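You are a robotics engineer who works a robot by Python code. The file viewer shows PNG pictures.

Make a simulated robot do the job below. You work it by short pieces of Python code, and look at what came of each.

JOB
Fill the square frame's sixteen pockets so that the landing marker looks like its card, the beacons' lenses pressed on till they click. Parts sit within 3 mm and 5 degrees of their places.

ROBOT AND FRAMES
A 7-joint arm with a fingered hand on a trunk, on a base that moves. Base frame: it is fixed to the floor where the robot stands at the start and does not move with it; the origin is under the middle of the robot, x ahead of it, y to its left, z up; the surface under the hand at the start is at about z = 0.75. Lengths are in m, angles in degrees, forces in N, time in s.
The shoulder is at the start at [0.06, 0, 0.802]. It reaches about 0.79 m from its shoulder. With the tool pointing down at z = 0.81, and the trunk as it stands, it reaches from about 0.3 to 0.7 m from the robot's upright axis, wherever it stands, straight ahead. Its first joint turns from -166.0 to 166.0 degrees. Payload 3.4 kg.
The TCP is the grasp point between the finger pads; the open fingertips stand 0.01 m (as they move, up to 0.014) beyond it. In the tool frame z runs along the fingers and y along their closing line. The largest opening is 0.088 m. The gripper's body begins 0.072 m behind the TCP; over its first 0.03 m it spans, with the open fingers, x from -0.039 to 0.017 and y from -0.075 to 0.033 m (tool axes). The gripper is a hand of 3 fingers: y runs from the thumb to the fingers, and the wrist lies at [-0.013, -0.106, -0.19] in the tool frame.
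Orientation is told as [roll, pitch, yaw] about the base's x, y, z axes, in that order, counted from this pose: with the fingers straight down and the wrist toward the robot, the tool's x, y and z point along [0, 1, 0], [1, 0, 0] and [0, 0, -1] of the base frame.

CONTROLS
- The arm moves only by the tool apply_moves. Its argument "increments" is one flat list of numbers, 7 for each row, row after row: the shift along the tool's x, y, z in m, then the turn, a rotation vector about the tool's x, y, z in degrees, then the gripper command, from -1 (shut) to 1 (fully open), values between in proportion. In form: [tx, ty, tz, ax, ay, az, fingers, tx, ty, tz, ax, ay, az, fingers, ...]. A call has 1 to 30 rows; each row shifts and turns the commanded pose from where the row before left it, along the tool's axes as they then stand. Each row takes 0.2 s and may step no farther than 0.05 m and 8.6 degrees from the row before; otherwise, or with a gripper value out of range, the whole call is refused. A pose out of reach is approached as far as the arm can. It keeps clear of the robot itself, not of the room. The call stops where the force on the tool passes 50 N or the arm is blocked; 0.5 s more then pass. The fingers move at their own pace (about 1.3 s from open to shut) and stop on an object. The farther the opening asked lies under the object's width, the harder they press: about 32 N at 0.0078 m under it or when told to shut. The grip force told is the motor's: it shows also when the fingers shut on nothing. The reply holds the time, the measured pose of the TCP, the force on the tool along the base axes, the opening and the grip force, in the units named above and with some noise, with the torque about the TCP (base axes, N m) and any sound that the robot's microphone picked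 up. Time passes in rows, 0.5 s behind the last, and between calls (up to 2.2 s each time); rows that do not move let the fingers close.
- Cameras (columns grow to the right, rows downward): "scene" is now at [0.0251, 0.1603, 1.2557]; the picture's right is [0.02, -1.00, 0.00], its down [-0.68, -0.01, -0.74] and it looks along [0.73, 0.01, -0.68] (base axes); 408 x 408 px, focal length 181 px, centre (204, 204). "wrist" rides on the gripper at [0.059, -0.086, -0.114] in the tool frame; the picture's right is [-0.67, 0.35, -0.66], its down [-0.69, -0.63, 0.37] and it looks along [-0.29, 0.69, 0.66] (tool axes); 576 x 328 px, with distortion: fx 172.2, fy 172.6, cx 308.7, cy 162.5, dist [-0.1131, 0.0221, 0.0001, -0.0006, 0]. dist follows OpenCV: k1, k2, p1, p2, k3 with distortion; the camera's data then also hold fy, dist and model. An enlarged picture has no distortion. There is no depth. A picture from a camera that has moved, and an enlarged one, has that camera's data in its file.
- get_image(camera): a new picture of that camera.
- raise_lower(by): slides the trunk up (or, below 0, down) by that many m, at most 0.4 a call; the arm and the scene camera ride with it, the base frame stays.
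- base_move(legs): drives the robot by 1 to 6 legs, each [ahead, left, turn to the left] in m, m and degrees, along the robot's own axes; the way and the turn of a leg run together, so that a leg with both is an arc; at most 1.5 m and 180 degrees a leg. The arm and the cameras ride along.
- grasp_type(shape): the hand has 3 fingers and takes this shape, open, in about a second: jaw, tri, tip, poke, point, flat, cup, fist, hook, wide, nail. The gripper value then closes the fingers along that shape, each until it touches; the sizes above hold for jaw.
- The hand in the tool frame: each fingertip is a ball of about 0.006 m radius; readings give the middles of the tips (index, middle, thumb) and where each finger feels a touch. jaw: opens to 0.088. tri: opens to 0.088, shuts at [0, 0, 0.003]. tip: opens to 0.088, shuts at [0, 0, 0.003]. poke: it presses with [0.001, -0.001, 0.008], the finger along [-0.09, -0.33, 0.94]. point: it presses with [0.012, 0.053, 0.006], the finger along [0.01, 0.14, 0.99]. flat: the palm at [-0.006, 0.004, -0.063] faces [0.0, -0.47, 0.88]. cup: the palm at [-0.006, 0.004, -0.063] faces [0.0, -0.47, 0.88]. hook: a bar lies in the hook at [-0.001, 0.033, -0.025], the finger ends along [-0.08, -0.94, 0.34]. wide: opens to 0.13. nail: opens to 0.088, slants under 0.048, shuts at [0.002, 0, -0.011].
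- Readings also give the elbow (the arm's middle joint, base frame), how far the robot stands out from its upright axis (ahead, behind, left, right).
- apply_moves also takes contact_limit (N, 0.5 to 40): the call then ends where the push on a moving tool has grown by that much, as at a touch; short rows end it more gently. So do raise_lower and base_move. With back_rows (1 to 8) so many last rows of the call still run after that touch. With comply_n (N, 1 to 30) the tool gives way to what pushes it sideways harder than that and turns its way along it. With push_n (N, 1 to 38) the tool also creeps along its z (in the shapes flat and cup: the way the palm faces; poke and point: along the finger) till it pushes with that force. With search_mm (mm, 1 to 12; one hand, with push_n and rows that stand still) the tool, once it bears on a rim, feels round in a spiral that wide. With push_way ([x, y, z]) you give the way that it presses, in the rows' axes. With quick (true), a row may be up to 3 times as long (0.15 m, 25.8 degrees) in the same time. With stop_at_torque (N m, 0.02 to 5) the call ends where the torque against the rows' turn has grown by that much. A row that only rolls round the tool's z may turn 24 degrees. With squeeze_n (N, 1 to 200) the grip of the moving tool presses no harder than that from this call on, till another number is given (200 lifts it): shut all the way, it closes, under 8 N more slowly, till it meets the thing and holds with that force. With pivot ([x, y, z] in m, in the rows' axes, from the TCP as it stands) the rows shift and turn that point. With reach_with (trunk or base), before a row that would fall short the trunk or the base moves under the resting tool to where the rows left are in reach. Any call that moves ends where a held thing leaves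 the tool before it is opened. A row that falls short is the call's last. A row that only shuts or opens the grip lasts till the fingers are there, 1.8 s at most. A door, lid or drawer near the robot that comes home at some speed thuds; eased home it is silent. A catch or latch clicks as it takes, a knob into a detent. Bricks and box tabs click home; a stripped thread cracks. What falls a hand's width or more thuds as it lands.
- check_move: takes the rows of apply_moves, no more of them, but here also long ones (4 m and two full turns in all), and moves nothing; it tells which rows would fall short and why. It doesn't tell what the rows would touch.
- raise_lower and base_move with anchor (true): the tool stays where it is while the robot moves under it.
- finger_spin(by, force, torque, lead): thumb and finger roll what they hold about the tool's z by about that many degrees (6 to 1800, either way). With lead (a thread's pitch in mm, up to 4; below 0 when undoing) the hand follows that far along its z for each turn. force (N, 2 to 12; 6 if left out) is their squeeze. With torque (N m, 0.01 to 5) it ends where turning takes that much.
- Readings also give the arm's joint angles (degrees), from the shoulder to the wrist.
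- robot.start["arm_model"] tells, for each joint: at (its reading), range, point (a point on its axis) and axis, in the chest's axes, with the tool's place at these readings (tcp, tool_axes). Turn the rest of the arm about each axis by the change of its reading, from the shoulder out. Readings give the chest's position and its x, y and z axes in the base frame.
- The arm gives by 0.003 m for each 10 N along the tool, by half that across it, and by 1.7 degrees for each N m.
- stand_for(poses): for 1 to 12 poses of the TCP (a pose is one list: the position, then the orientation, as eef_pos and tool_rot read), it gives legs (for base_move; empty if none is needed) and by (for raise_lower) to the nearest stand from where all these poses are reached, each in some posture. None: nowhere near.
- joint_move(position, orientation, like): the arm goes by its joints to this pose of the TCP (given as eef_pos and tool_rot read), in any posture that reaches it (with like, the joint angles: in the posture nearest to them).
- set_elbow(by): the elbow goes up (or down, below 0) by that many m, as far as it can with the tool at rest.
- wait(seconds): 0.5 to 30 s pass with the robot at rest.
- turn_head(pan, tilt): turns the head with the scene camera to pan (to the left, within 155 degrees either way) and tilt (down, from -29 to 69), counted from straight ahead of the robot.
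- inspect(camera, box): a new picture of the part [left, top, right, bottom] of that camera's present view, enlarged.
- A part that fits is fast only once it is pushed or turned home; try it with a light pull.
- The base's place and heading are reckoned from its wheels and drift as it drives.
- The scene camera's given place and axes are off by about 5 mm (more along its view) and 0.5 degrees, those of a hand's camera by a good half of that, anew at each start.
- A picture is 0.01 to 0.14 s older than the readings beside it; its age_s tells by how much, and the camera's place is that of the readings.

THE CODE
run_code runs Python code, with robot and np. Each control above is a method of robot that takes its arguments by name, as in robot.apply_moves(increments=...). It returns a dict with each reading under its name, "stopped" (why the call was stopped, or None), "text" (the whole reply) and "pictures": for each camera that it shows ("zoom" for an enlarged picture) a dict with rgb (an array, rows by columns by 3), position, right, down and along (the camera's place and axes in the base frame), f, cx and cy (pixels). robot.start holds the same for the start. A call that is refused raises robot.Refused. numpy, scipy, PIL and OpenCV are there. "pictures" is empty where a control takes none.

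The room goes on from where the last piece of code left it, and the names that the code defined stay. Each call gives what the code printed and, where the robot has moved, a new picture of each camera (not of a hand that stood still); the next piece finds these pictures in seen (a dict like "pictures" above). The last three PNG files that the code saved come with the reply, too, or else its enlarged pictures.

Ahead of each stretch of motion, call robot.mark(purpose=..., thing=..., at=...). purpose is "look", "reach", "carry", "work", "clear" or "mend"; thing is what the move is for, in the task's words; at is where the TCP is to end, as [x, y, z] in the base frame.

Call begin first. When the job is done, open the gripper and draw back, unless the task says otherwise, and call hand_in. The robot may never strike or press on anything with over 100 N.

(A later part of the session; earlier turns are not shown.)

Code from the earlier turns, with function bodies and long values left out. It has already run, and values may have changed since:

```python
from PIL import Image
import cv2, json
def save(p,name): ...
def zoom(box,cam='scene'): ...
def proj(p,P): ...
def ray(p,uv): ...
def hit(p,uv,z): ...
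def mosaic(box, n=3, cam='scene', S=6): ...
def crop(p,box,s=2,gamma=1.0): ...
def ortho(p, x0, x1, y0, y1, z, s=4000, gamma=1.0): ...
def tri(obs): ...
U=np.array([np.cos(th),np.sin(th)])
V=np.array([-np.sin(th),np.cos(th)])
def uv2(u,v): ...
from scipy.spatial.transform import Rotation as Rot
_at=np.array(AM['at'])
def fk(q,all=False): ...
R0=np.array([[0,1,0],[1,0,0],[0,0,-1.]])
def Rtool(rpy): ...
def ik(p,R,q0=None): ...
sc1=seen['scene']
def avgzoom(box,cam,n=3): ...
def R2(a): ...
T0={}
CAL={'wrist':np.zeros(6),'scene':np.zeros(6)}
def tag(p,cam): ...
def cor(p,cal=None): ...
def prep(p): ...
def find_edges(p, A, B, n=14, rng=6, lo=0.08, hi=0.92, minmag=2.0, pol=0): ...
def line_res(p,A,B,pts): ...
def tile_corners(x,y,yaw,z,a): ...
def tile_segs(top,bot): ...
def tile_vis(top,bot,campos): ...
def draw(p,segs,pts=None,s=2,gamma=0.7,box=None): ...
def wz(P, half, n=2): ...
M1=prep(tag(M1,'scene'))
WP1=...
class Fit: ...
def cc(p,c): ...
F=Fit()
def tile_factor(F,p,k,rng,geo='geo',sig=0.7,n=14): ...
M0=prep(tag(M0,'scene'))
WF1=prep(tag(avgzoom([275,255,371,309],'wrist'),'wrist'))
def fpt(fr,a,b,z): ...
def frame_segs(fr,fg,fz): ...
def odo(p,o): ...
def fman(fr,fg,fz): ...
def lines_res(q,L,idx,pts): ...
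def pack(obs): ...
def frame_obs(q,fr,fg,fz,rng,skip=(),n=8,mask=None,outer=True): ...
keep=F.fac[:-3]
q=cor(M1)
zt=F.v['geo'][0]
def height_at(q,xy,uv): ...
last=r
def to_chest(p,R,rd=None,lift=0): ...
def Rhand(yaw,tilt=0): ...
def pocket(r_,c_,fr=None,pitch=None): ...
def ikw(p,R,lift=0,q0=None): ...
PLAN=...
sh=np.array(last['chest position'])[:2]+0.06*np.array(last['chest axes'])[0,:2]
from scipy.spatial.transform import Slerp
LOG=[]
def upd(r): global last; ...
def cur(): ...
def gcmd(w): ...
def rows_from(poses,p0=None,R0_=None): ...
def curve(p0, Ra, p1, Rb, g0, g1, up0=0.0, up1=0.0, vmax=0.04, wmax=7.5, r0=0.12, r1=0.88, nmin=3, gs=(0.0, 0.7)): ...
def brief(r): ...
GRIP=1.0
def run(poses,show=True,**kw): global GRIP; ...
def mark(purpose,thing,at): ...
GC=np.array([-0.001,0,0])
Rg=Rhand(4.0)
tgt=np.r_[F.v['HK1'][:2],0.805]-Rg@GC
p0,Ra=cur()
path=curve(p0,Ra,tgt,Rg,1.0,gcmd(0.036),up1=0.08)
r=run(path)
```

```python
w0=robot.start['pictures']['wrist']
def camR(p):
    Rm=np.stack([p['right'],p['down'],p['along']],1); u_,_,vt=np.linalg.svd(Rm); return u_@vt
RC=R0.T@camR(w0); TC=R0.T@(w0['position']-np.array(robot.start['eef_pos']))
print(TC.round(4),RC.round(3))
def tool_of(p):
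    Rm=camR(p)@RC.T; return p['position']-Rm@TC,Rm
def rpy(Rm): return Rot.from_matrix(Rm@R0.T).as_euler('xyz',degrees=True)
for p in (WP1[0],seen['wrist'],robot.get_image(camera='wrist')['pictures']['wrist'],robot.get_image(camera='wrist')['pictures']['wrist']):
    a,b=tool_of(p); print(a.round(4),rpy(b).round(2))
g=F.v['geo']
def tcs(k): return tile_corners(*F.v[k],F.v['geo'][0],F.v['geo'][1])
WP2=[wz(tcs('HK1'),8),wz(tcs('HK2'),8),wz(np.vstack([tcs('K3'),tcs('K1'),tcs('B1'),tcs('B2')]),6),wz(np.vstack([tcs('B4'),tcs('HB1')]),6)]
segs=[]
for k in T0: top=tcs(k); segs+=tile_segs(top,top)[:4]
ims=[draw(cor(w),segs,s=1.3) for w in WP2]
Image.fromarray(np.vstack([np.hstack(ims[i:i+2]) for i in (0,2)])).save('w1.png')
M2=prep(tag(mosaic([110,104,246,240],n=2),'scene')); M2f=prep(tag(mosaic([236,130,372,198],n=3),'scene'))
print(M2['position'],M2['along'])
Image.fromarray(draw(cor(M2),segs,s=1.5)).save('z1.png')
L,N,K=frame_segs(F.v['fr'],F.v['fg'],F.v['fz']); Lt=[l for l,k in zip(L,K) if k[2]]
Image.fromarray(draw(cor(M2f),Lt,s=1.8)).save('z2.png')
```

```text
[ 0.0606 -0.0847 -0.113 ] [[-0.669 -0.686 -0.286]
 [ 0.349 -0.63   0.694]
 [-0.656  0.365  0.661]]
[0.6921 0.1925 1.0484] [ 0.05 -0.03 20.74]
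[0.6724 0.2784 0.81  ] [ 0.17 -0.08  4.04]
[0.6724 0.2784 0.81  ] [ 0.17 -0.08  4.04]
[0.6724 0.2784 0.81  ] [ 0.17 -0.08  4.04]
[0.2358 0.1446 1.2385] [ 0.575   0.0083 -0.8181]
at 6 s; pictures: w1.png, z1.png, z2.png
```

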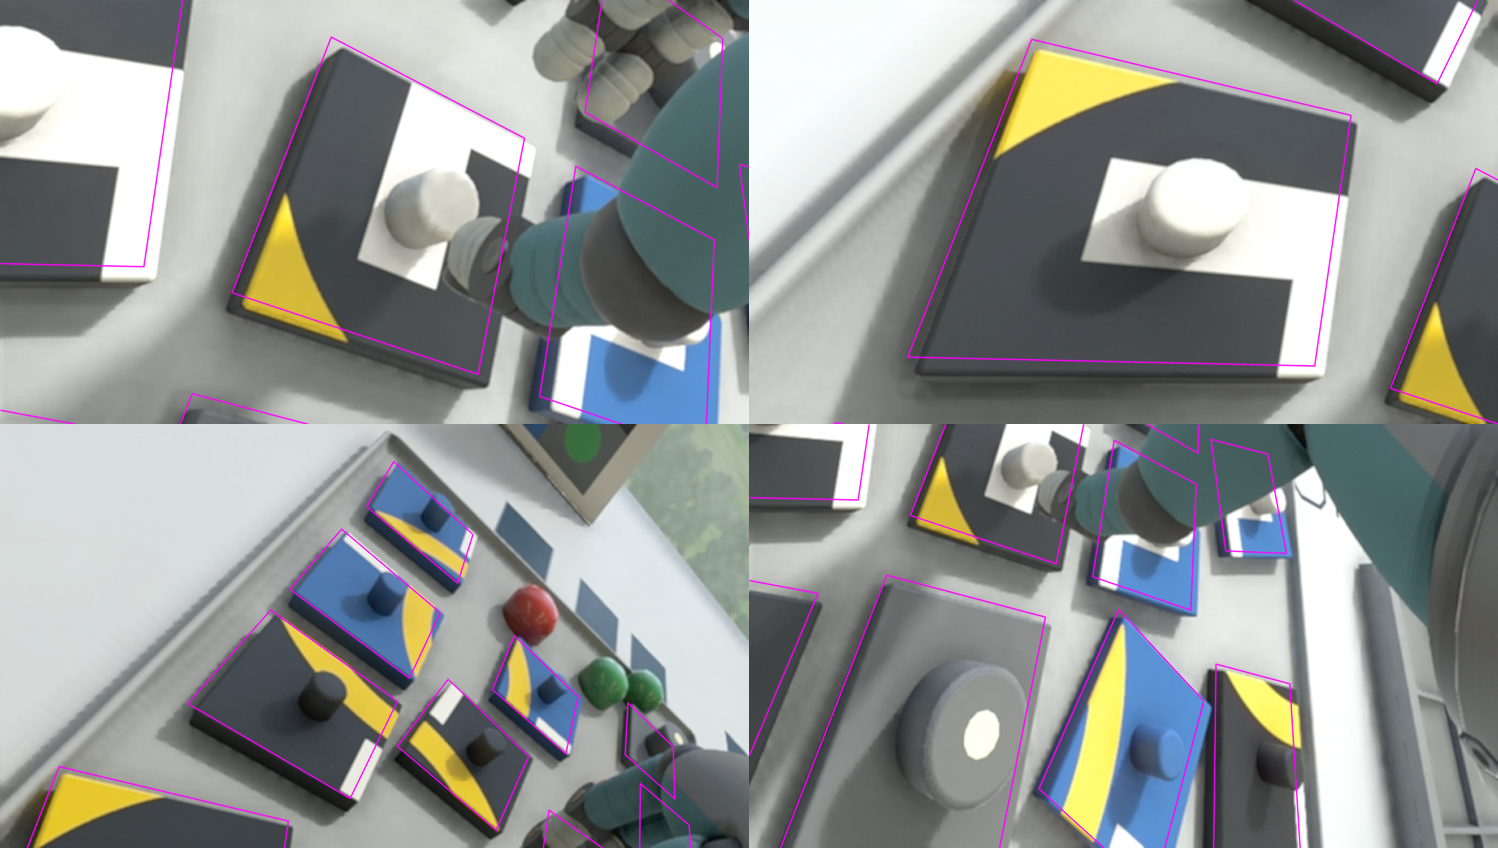

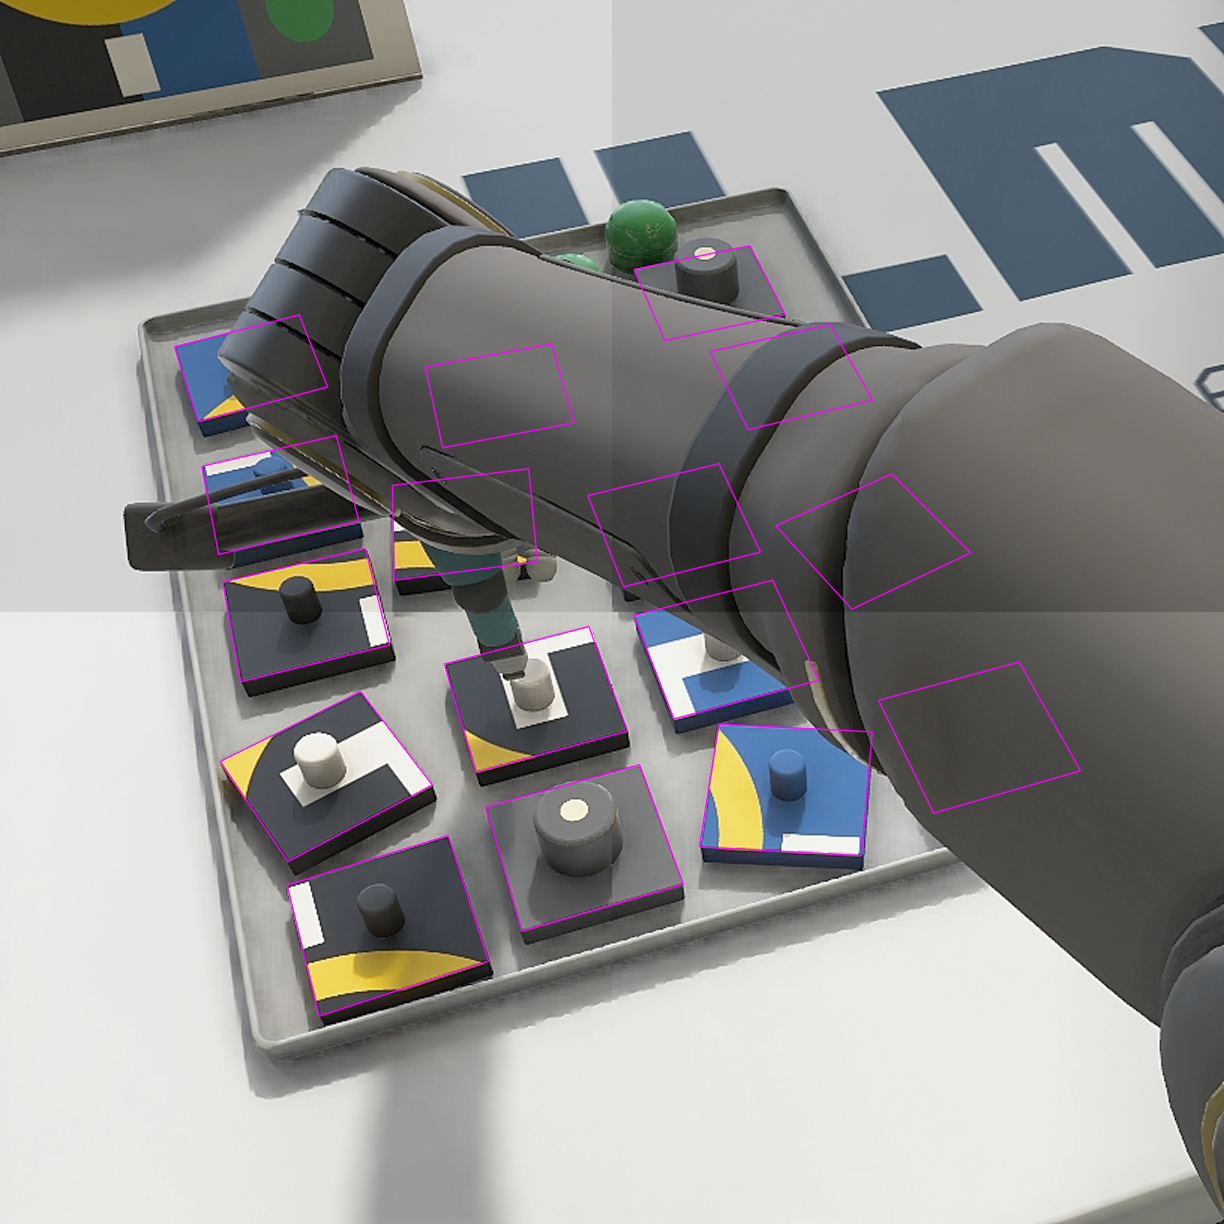

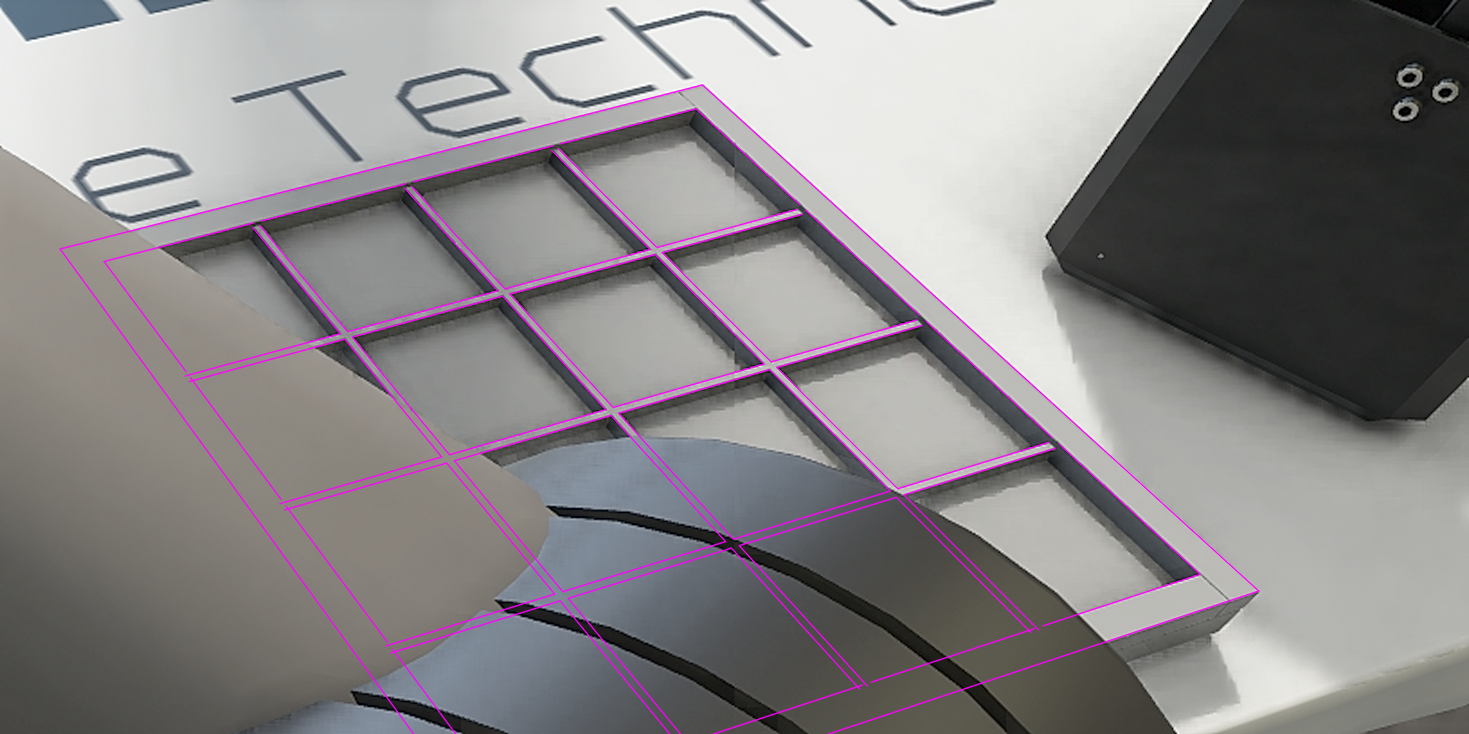

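```python
def fkw(rd):
    p,Rm=fk(np.array(rd['joint angles'])); A=np.array(rd['chest axes']).T; return A@p+rd['chest position'],A@Rm
def pnp(ws,keys,rngs=(14,6,3),x0=None):
    # extra camera shift (world, mm) and turn (deg) that makes the pictures fit the tiles
    x=np.zeros(6) if x0 is None else x0.copy(); g=F.v['geo']
    for rng in rngs:
        G=Fit(); G.var('d',x,mean=np.zeros(6),sig=[1,1,1,10,10,10])
        for w in ws:
            q=mv(cor(w),x)
            for k in keys:
                top=tcs(k); bot=top-[0,0,g[2]]; S=np.array(tile_segs(top,bot))
                obs=[(e,find_edges(q,*S[e],n=14,rng=rng)) for e in tile_vis(top,bot,q['position'])]; obs=[o for o in obs if len(o[1])>2]
                if not obs: continue
                i_,p_=pack(obs); G.add(['d'],lambda d,w=cor(w),S=S,i_=i_,p_=p_:lines_res(mv(w,d),S,i_,p_)/(rng/4))
        G.solve(6); x=G.v['d']
    return x,np.median(np.abs(G.r))*rng/4
def mv(p,d):
    q=dict(p); Rm=Rot.from_rotvec(np.radians(d[:3])).as_matrix(); q['position']=p['position']+d[3:]/1000
    for k in('right','down','along'): q[k]=Rm@p[k]
    return q
keysv=['HK1','HK2','K3','K1','B3','B1','B2','bn','B4']
def report(rd,ws):
    a,b=tool_of(ws[0]); f_,fr_=fkw(rd); x,e=pnp(ws,keysv)
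    print('t',rd['t'],'eef',rd['eef_pos'],rd['tool_rot'],'cam',a.round(4),rpy(b).round(2),'fk',f_.round(4),rpy(fr_).round(2))
    print('     seen cam pos',(cor(ws[0])['position']+x[3:]/1000).round(4),'d',x.round(2),round(e,2))
report(last,WP2)
for i in range(3):
    r=upd(robot.wait(seconds=0.5))
    ws=[wz(tcs('HK1'),8,1),wz(tcs('HK2'),8,1),wz(np.vstack([tcs('K3'),tcs('K1'),tcs('B1'),tcs('B2')]),6,1),wz(np.vstack([tcs('B4'),tcs('HB1')]),6,1)]
    report(r,ws)
WP2b=ws
```

```text
t 6.3 eef [0.6725, 0.2809, 0.8083] [0.1, 0.0, 4.1] cam [0.6724 0.2784 0.81  ] [ 0.17 -0.08  4.04] fk [0.6734 0.2798 0.809 ] [ 0.09 -0.01  4.01]
     seen cam pos [0.584  0.3355 0.9214] d [ 0.04  0.14  0.05  1.63  2.59 -1.89] 0.41
t 6.8 eef [0.673, 0.2812, 0.8081] [0.1, -0.1, 4.1] cam [0.6729 0.2789 0.8099] [ 0.16 -0.11  4.04] fk [0.6739 0.2801 0.8091] [ 0.04 -0.06  4.04]
     seen cam pos [0.5846 0.3357 0.9215] d [-0.01  0.15  0.03  1.82  2.42 -1.65] 0.42
t 7.3 eef [0.673, 0.2812, 0.8081] [0.1, -0.1, 4.1] cam [0.6729 0.2789 0.8099] [ 0.17 -0.1   4.04] fk [0.6739 0.2801 0.8091] [ 0.04 -0.06  4.04]
     seen cam pos [0.5846 0.3358 0.9214] d [ 0.01  0.13  0.02  1.8   2.44 -1.67] 0.42
t 7.8 eef [0.673, 0.2812, 0.8081] [0.1, -0.1, 4.1] cam [0.6729 0.2789 0.8099] [ 0.17 -0.1   4.04] fk [0.6739 0.2801 0.8091] [ 0.04 -0.06  4.04]
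     seen cam pos [0.5846 0.3358 0.9214] d [-0.01  0.12  0.02  1.76  2.49 -1.7 ] 0.43
at 8 s; pictures: scene, wrist, 152_zoom.png, 154_zoom.png, 156_zoom.png
```

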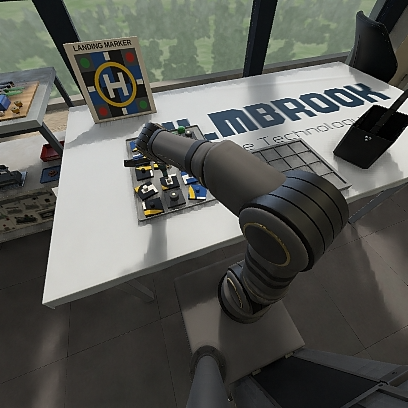

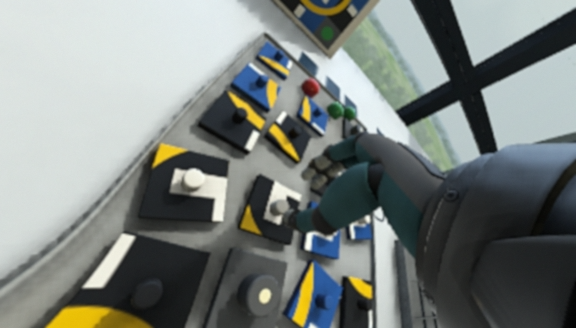

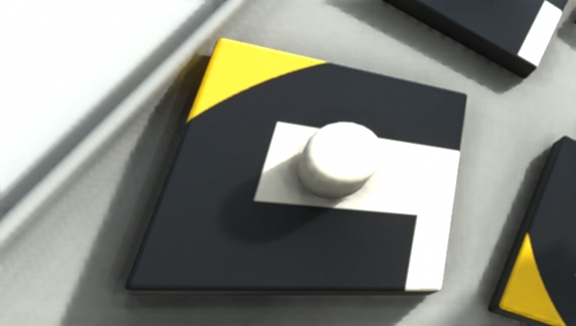

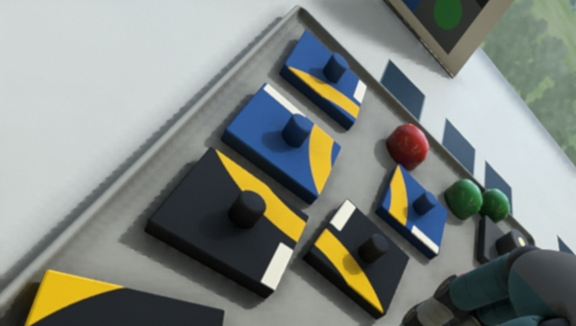

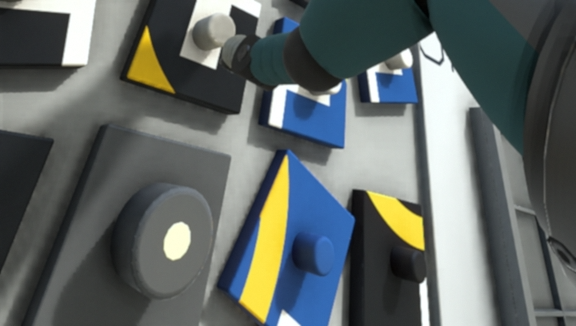

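```python
TCn=np.array([0.059,-0.086,-0.114])
x,e=pnp(WP2b,keysv); print(x,e)
def tool_from_cam(q,TC_):
    # q: corrected camera (true pose in tile world); returns tool pose
    Rm=camR(q)@(RC@Rot.from_rotvec(np.radians(CAL['wrist'][:3])).as_matrix()).T
    return q['position']-Rm@TC_,Rm
qa=mv(cor(WP2b[0]),x); pt,Rt=tool_from_cam(qa,TCn); print(pt.round(4),rpy(Rt).round(2))
tips=pt+np.array(last['fingertips'])@Rt.T; print(tips.round(4))
WT2=wz(tips,22); 
def circ(q,tips,s=2,box=None,gamma=0.6):
    box=box or [0,0,q['rgb'].shape[1],q['rgb'].shape[0]]
    im=crop(q,box,s,gamma).copy()
    for P in tips:
        d=P-q['position']; d/=np.linalg.norm(d); a=np.cross(d,[0,0,1]); a/=np.linalg.norm(a); b=np.cross(d,a); t=np.linspace(0,2*np.pi,40)[:,None]
        uv=(proj(q,P+0.006*(np.cos(t)*a+np.sin(t)*b))-box[:2])*s-0.5
        cv2.polylines(im,[(uv*16).round().astype(np.int32)],True,(255,0,255),1,cv2.LINE_AA,4)
    return im
Image.fromarray(circ(mv(cor(WT2),x),tips,2.5)).save('z1.png')
S2=prep(tag(avgzoom([150,150,190,190],'scene',4),'scene'))
Image.fromarray(circ(cor(S2),tips,2.5)).save('z2.png')
```

```text
[-0.00660396  0.12296543  0.01919413  1.76308743  2.49186316 -1.70399655] 0.4276489174998743
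[0.6745 0.2834 0.8072] [0.17 0.02 4.06]
[[0.6968 0.2901 0.8031]
 [0.6987 0.2759 0.8032]
 [0.6497 0.2817 0.8051]]
at 8 s; pictures: z1.png, z2.png
```

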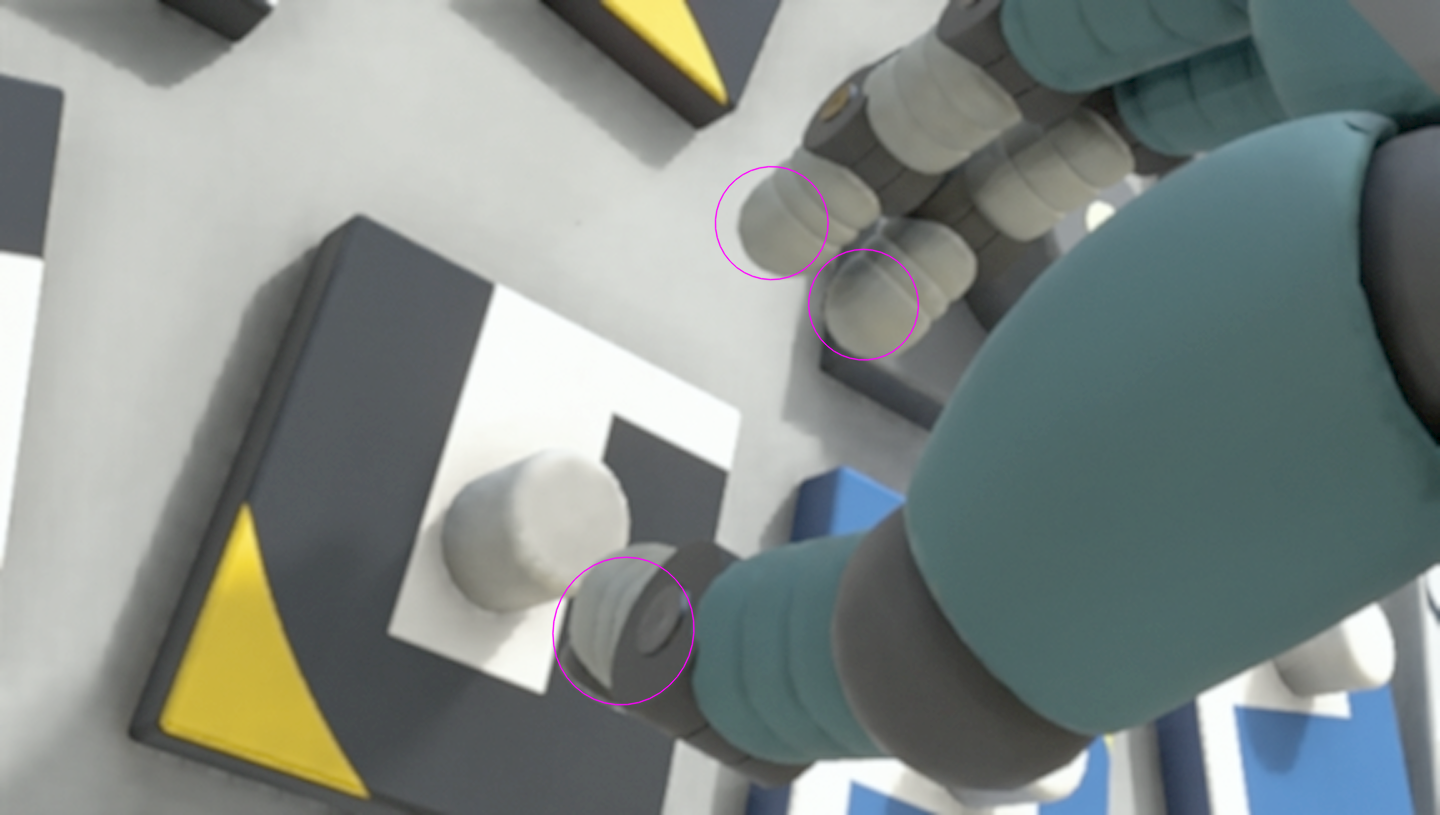

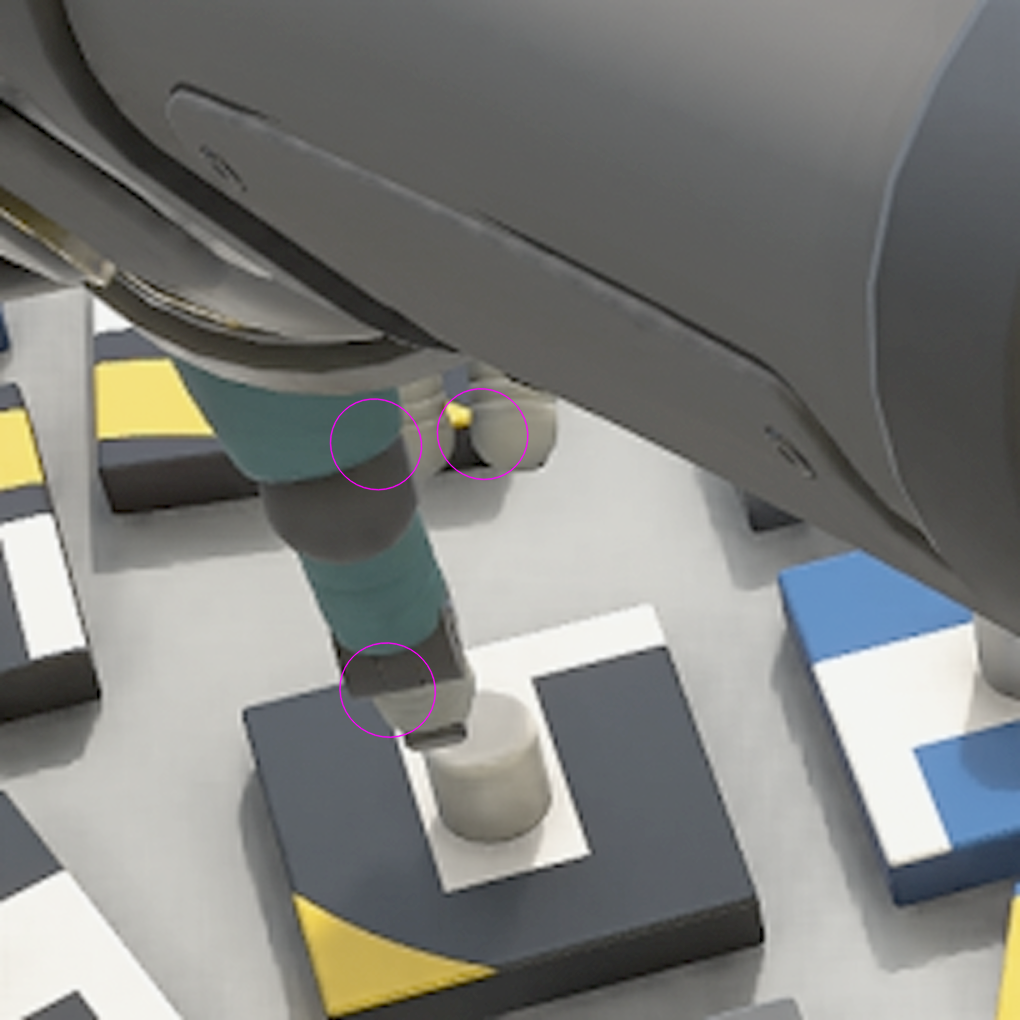

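```python
X,e=tri([(cor(S2),np.array([513,427])/2.5),(mv(cor(WT2),x),np.array([877,308])/2.5)]); print(X.round(4),e,'offset',(X-tips[1]).round(4))
dl=X-tips[1]
print('tool in tile world',(pt+dl).round(4),'eef',last['eef_pos'],'fk',fkw(last)[0].round(4))
TCt=TCn-Rt.T@dl; print('camera in tool',TCt.round(4))
for rd in LOG[:1]: pass
Image.fromarray(circ(mv(cor(WT2),x),tips+dl,2.5)).save('z1.png')
Image.fromarray(circ(cor(S2),tips+dl,2.5)).save('z2.png')
```

```text
[0.7027 0.2727 0.8004] [array([-0. ,  0.5]), array([ 0.4, -0.3])] offset [ 0.0041 -0.0032 -0.0027]
tool in tile world [0.6785 0.2802 0.8045] eef [0.673, 0.2812, 0.8081] fk [0.6739 0.2801 0.8091]
camera in tool [ 0.0625 -0.0898 -0.1167]
at 8 s; pictures: z1.png, z2.png
```

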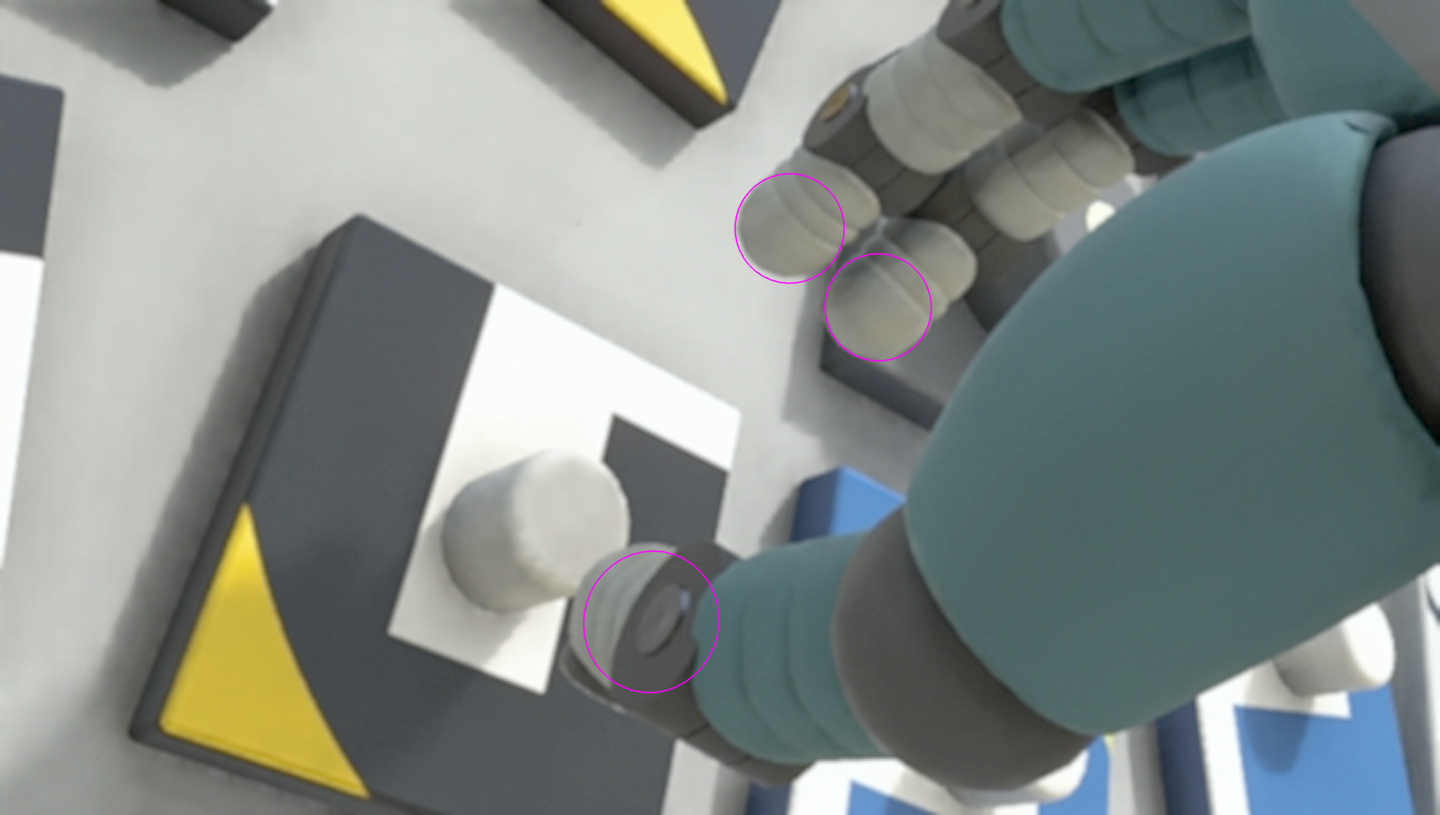

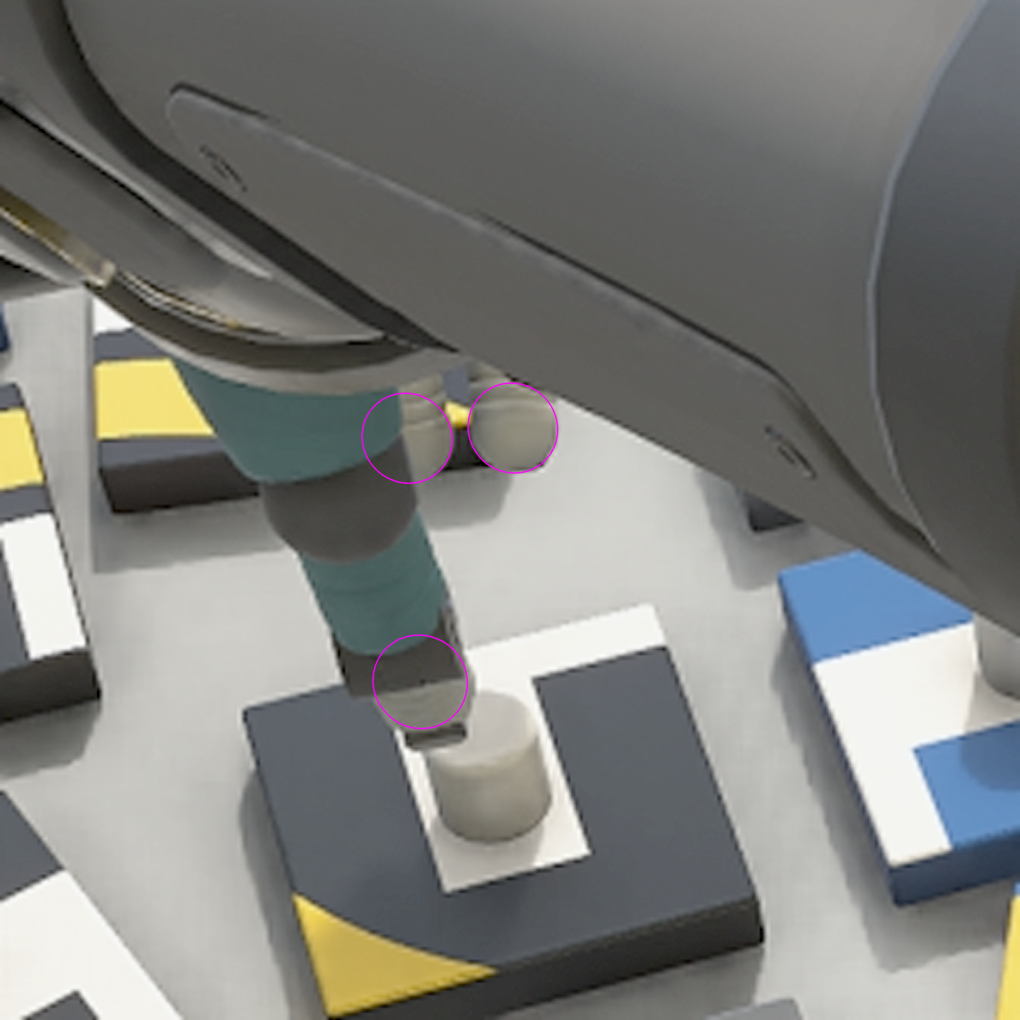

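```python
dl=np.array([0.003,-0.0032,-0.0027]); TCt=TCn-Rt.T@dl; print(TCt.round(4))
pt2=pt+dl
goal=np.r_[F.v['HK1'][:2],F.v['geo'][0]+0.012]-Rt@GC; d=goal-pt2; print('shift',d.round(4))
p0,Ra=cur(); g=gcmd(0.034)
path=[(p0+d*np.array([a,a,b]),Ra,g) for a,b in((0.6,0.25),(1,0.55),(1,0.85),(1,1))]
mark('reach','black centre tile',p0+d)
r=run(path,contact_limit=3)
Wa=wz(tcs('HK1'),14)
xa,e=pnp([Wa],['HK1','HK2'],x0=x); print(xa,e)
pa,Ra_=tool_from_cam(mv(cor(Wa),xa),TCt); print('tool in tile world',pa.round(4),'goal',goal.round(4))
Image.fromarray(crop(Wa,[0,0,576,326],2,0.7)).save('z1.png')
S2=prep(tag(avgzoom([150,158,190,198],'scene',3),'scene'))
Image.fromarray(circ(cor(S2),pa+np.array(last['fingertips'])@Ra_.T,2)).save('z2.png')
```

```text
[ 0.0624 -0.0888 -0.1167]
shift [-0.004  -0.0002 -0.0351]
t: 10.3 | eef_pos: [0.6714, 0.2797, 0.7737] | tool_rot: [0.1, -0.1, 4.1] | wrist_force: [-0.6, 0.2, 1.2] | torque: [0.02, -0.08, -0.01] | width: 0.0338 | gripper_force: 0.0 | joint angles: [-4.4, -1.8, 17.6, 116.6, -34.8, 40.2, 60.9] | chest position: [0.2742, 0.0166, 0.8012]
    fingertips: [[0.0055, 0.0236, 0.0029], [-0.0093, 0.0227, 0.0028], [0.0007, -0.0228, 0.0021]]
    touch: [[0.0085, 0.024, 0.0095], -, -]
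    joints allow a turn about the tool's z of: [120.0, -20.0]
    stopped in row 4: the force on the tool changed by as much as was asked; the commanded pose now lies on the row's line, as far along as the tool got
[ 0.26099948  1.69009523 -0.4470439   4.89296911  3.03961358  2.52568977] 0.3532631065995659
tool in tile world [0.6742 0.2786 0.7709] goal [0.6735 0.28   0.7694]
at 10 s; pictures: scene, wrist, z1.png, z2.png
```

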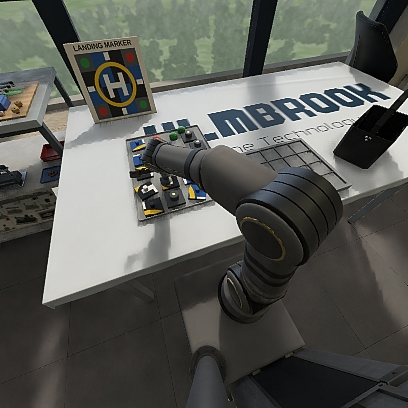

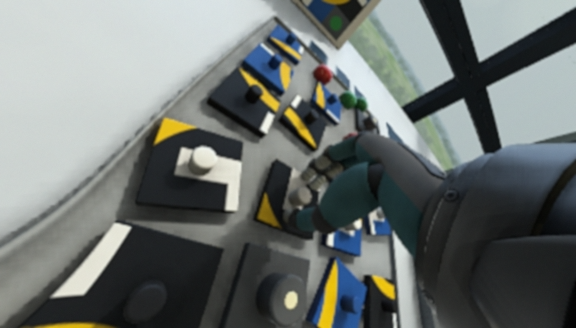

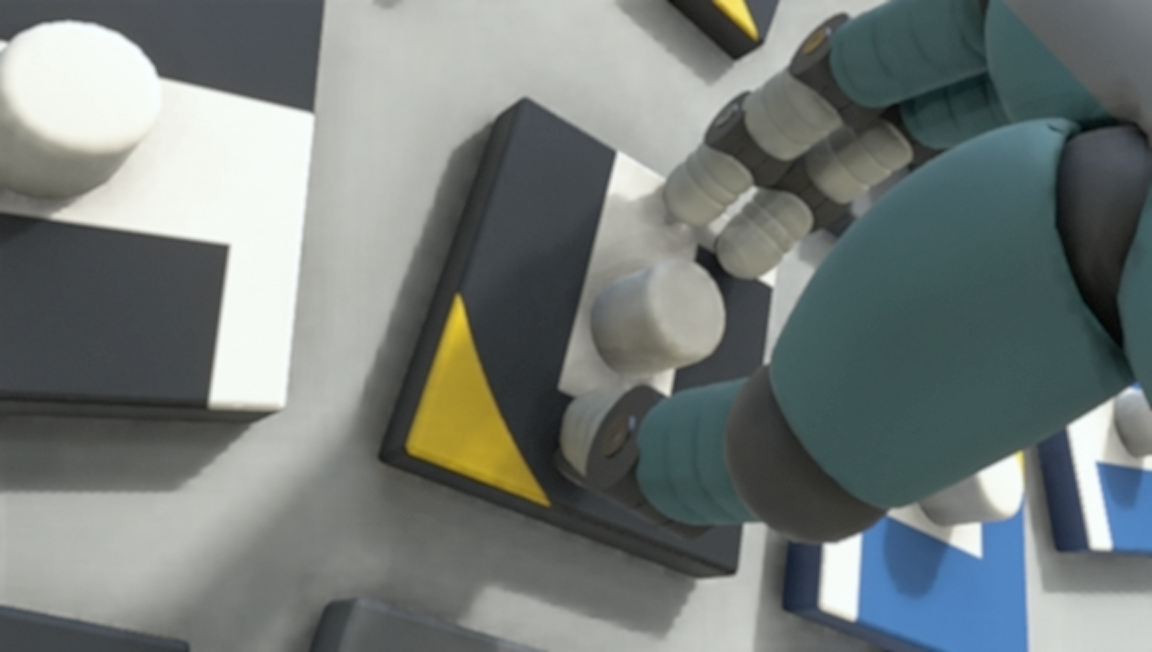

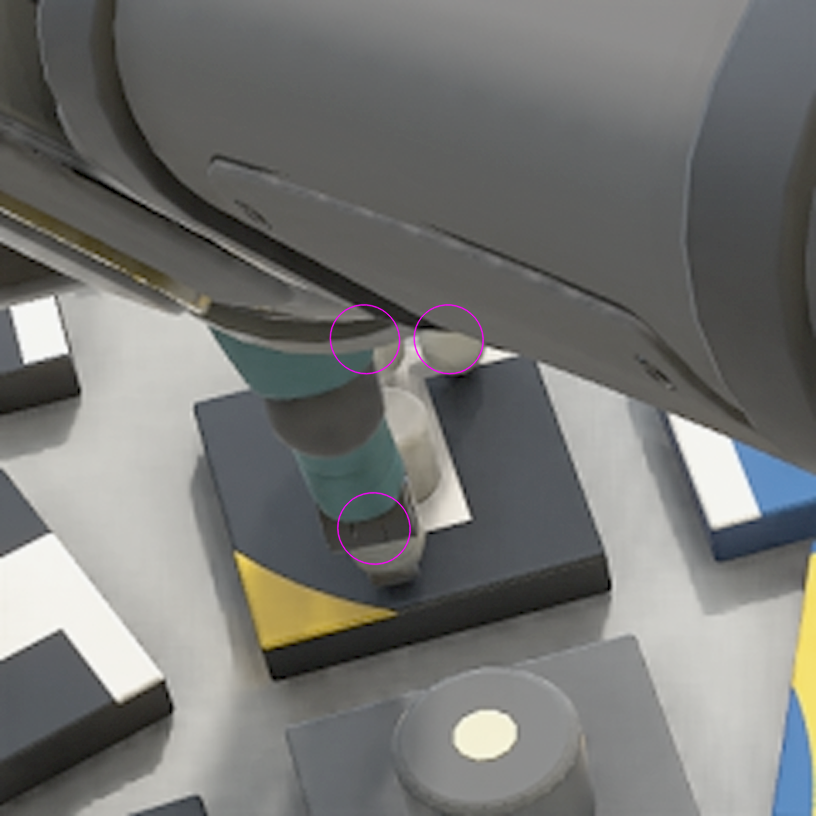

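```python
def pnp(ws,keys,rngs=(14,6,3),x0=None,rs=0.05):
    x=np.zeros(6) if x0 is None else x0.copy(); g=F.v['geo']
    for rng in rngs:
        G=Fit(); G.var('d',x,mean=np.zeros(6),sig=[rs,rs,rs,10,10,10])
        for w in ws:
            q=mv(cor(w),x)
            for k in keys:
                top=tcs(k); bot=top-[0,0,g[2]]; S=np.array(tile_segs(top,bot))
                obs=[(e,find_edges(q,*S[e],n=14,rng=rng)) for e in tile_vis(top,bot,q['position'])]; obs=[o for o in obs if len(o[1])>2]
                if not obs: continue
                i_,p_=pack(obs); G.add(['d'],lambda d,w=cor(w),S=S,i_=i_,p_=p_:lines_res(mv(w,d),S,i_,p_)/(rng/4))
        G.solve(6); x=G.v['d']
    return x,np.median(np.abs(G.r))*rng/4
WP3=[Wa,wz(tcs('HK2'),8,1),wz(np.vstack([tcs('K3'),tcs('K1'),tcs('B1'),tcs('B2')]),6,1),wz(np.vstack([tcs('B4'),tcs('HB1')]),6,1)]
def report(rd,ws,keys=keysv,x0=None):
    a,b=tool_of(ws[0]); f_,fr_=fkw(rd); x,e=pnp(ws,keys,x0=x0); s_,sr=tool_from_cam(mv(cor(ws[0]),x),TCt)
    print('t',rd['t'],'seen',s_.round(4),rpy(sr).round(2),'| eef-seen',((rd['eef_pos']-s_)*1000).round(1),'cam-seen',((a-s_)*1000).round(1),'fk-seen',((f_-s_)*1000).round(1),'d',x.round(2),round(e,2))
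    return x
report(LOG[-2],WP2b); x3=report(LOG[-1],WP3,x0=x)
rd1={'t':3.2,'eef_pos':[0.691,0.1953,1.0451],'joint angles':[-0.4,-1.6,0.6,64.2,-0.6,80.3,0.9],'chest position':[0.2742,0.0165,0.8012],'chest axes':[[0.9347,0.3554,0.0005],[-0.3554,0.9347,-0.0005],[-0.0006,0.0003,1.0]]}
report(rd1,WP1[:6],list(T0))
segs=[]
for k in T0: top=tcs(k); segs+=tile_segs(top,top-[0,0,F.v['geo'][2]])
ims=[draw(mv(cor(w),x3),segs,s=1.3) for w in WP3]
Image.fromarray(np.vstack([np.hstack(ims[i:i+2]) for i in (0,2)])).save('w1.png')
```

```text
t 7.8 seen [0.6775 0.2802 0.8045] [ 0.15 -0.01  4.06] | eef-seen [-4.5  1.   3.6] cam-seen [-4.5 -1.3  5.4] fk-seen [-3.6 -0.1  4.6] d [-0.02  0.09  0.02  1.67  2.53 -1.78] 0.43
t 10.3 seen [0.6749 0.2783 0.7693] [0.16 0.02 4.08] | eef-seen [-3.5  1.4  4.4] cam-seen [-4.8 -1.3  5.6] fk-seen [-3.8  0.2  4.3] d [-0.06  0.12 -0.01  2.    2.65 -1.95] 0.43
t 3.2 seen [0.6953 0.1922 1.0449] [ 0.05 -0.04 20.74] | eef-seen [-4.3  3.1  0.2] cam-seen [-3.2  0.3  3.5] fk-seen [-3.4  1.8  1.7] d [ 0.01 -0.01  0.   -0.04 -0.08 -0.05] 0.28
at 10 s; pictures: w1.png
```

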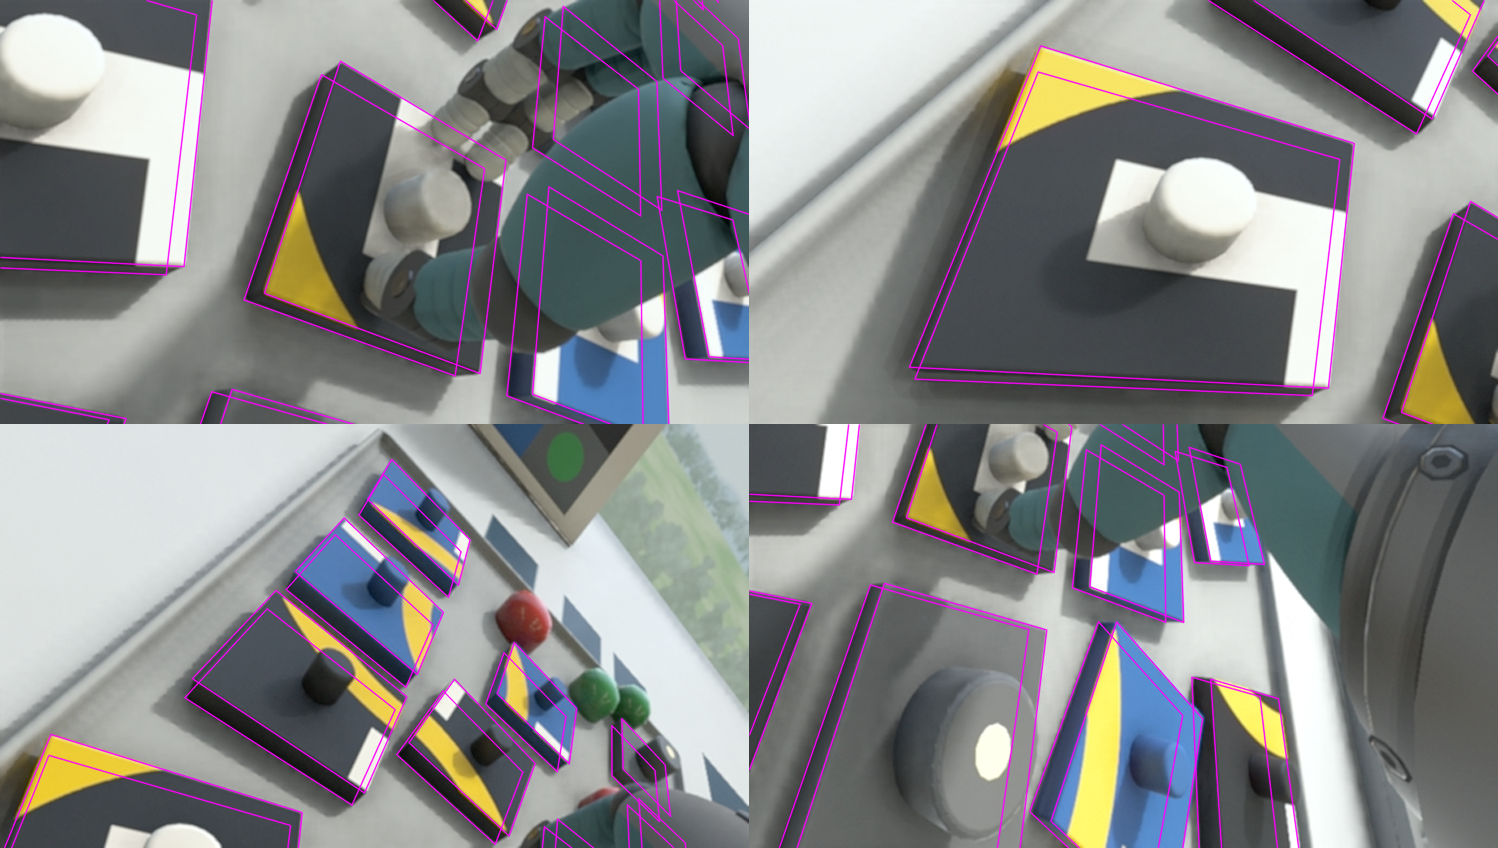

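```python
TCt[2]-=0.0013
p0,Ra=cur(); d=np.array([-0.001,0.0012,0.002])
mark('reach','black centre tile',p0+d)
r=run([(p0+d,Ra,gcmd(0.03)),(p0+d,Ra,-1.0)],squeeze_n=12)
Wb=wz(tcs('HK1'),14)
Image.fromarray(crop(Wb,[0,0,576,326],2,0.7)).save('z1.png')
```

```text
t: 12.7 | eef_pos: [0.669, 0.28, 0.7746] | tool_rot: [0.1, -0.1, 4.1] | wrist_force: [-0.3, 0.7, 0.4] | torque: [0.0, -0.05, -0.02] | width: 0.0098 | gripper_force: 6.6 | joint angles: [-4.6, -1.9, 17.8, 116.5, -34.8, 40.5, 61.2] | chest position: [0.2742, 0.0167, 0.8012]
    fingertips: [[0.0045, 0.0131, 0.0027], [-0.0085, 0.0026, 0.0021], [-0.0007, -0.0095, 0.0029]]
    touch: [[0.0054, 0.0088, 0.0034], -, [0.002, -0.0057, 0.0021]]
    joints allow a turn about the tool's z of: [120.0, -20.0]
at 13 s; pictures: scene, wrist, z1.png
```

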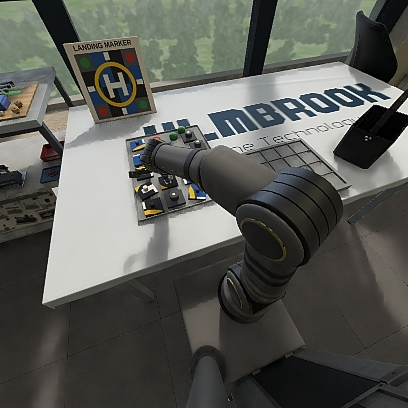

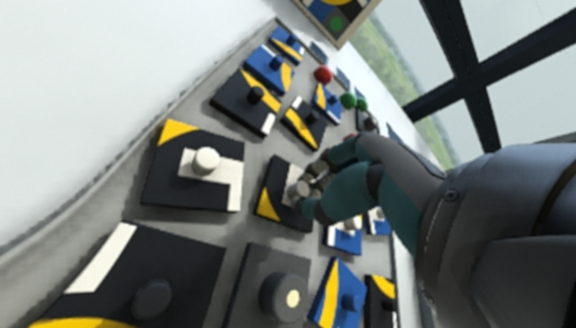

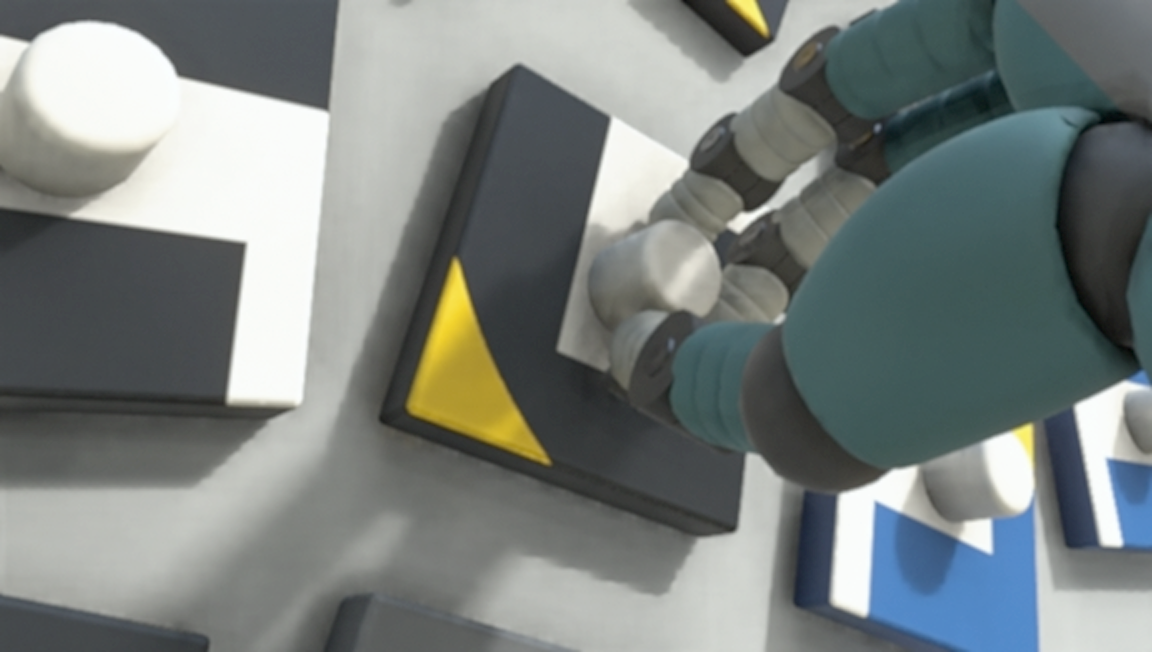

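```python
def tile_ortho(q,t,z,half=0.034,s=7000,gamma=0.8):
    n=int(2*half*s); a=half-(np.arange(n)+.5)/s; A,B=np.meshgrid(a,a,indexing='ij')
    xy=np.stack([A,B],-1)@R2(t[2]).T+t[:2]; P=np.concatenate([xy,np.full((n,n,1),z)],-1)
    uv=proj(q,P).astype(np.float32)-0.5
    im=cv2.remap(q['rgb'],uv[...,0],uv[...,1],cv2.INTER_CUBIC); im=(255*(im/255.)**gamma).astype(np.uint8)
    for m in range(-30,31,10):
        k=int((half-m/1000)*s); im[k,::6]=(255,0,255); im[::6,k]=(255,0,255)
    return im
zt=F.v['geo'][0]
ims=[tile_ortho(mv(cor(WP2b[1]),x),F.v['HK2'],zt),tile_ortho(mv(cor(WP2b[0]),x),F.v['HK1'],zt),tile_ortho(cor(WP1[3]),F.v['HB1'],zt),
     tile_ortho(cor(WP1[0]),F.v['K2'],zt),tile_ortho(cor(WP1[2]),F.v['B4'],zt),tile_ortho(cor(WP1[2]),F.v['K4'],zt)]
Image.fromarray(np.vstack([np.hstack(ims[:3]),np.hstack(ims[3:])])).save('z1.png')
```

```text
at 13 s; pictures: z1.png
```

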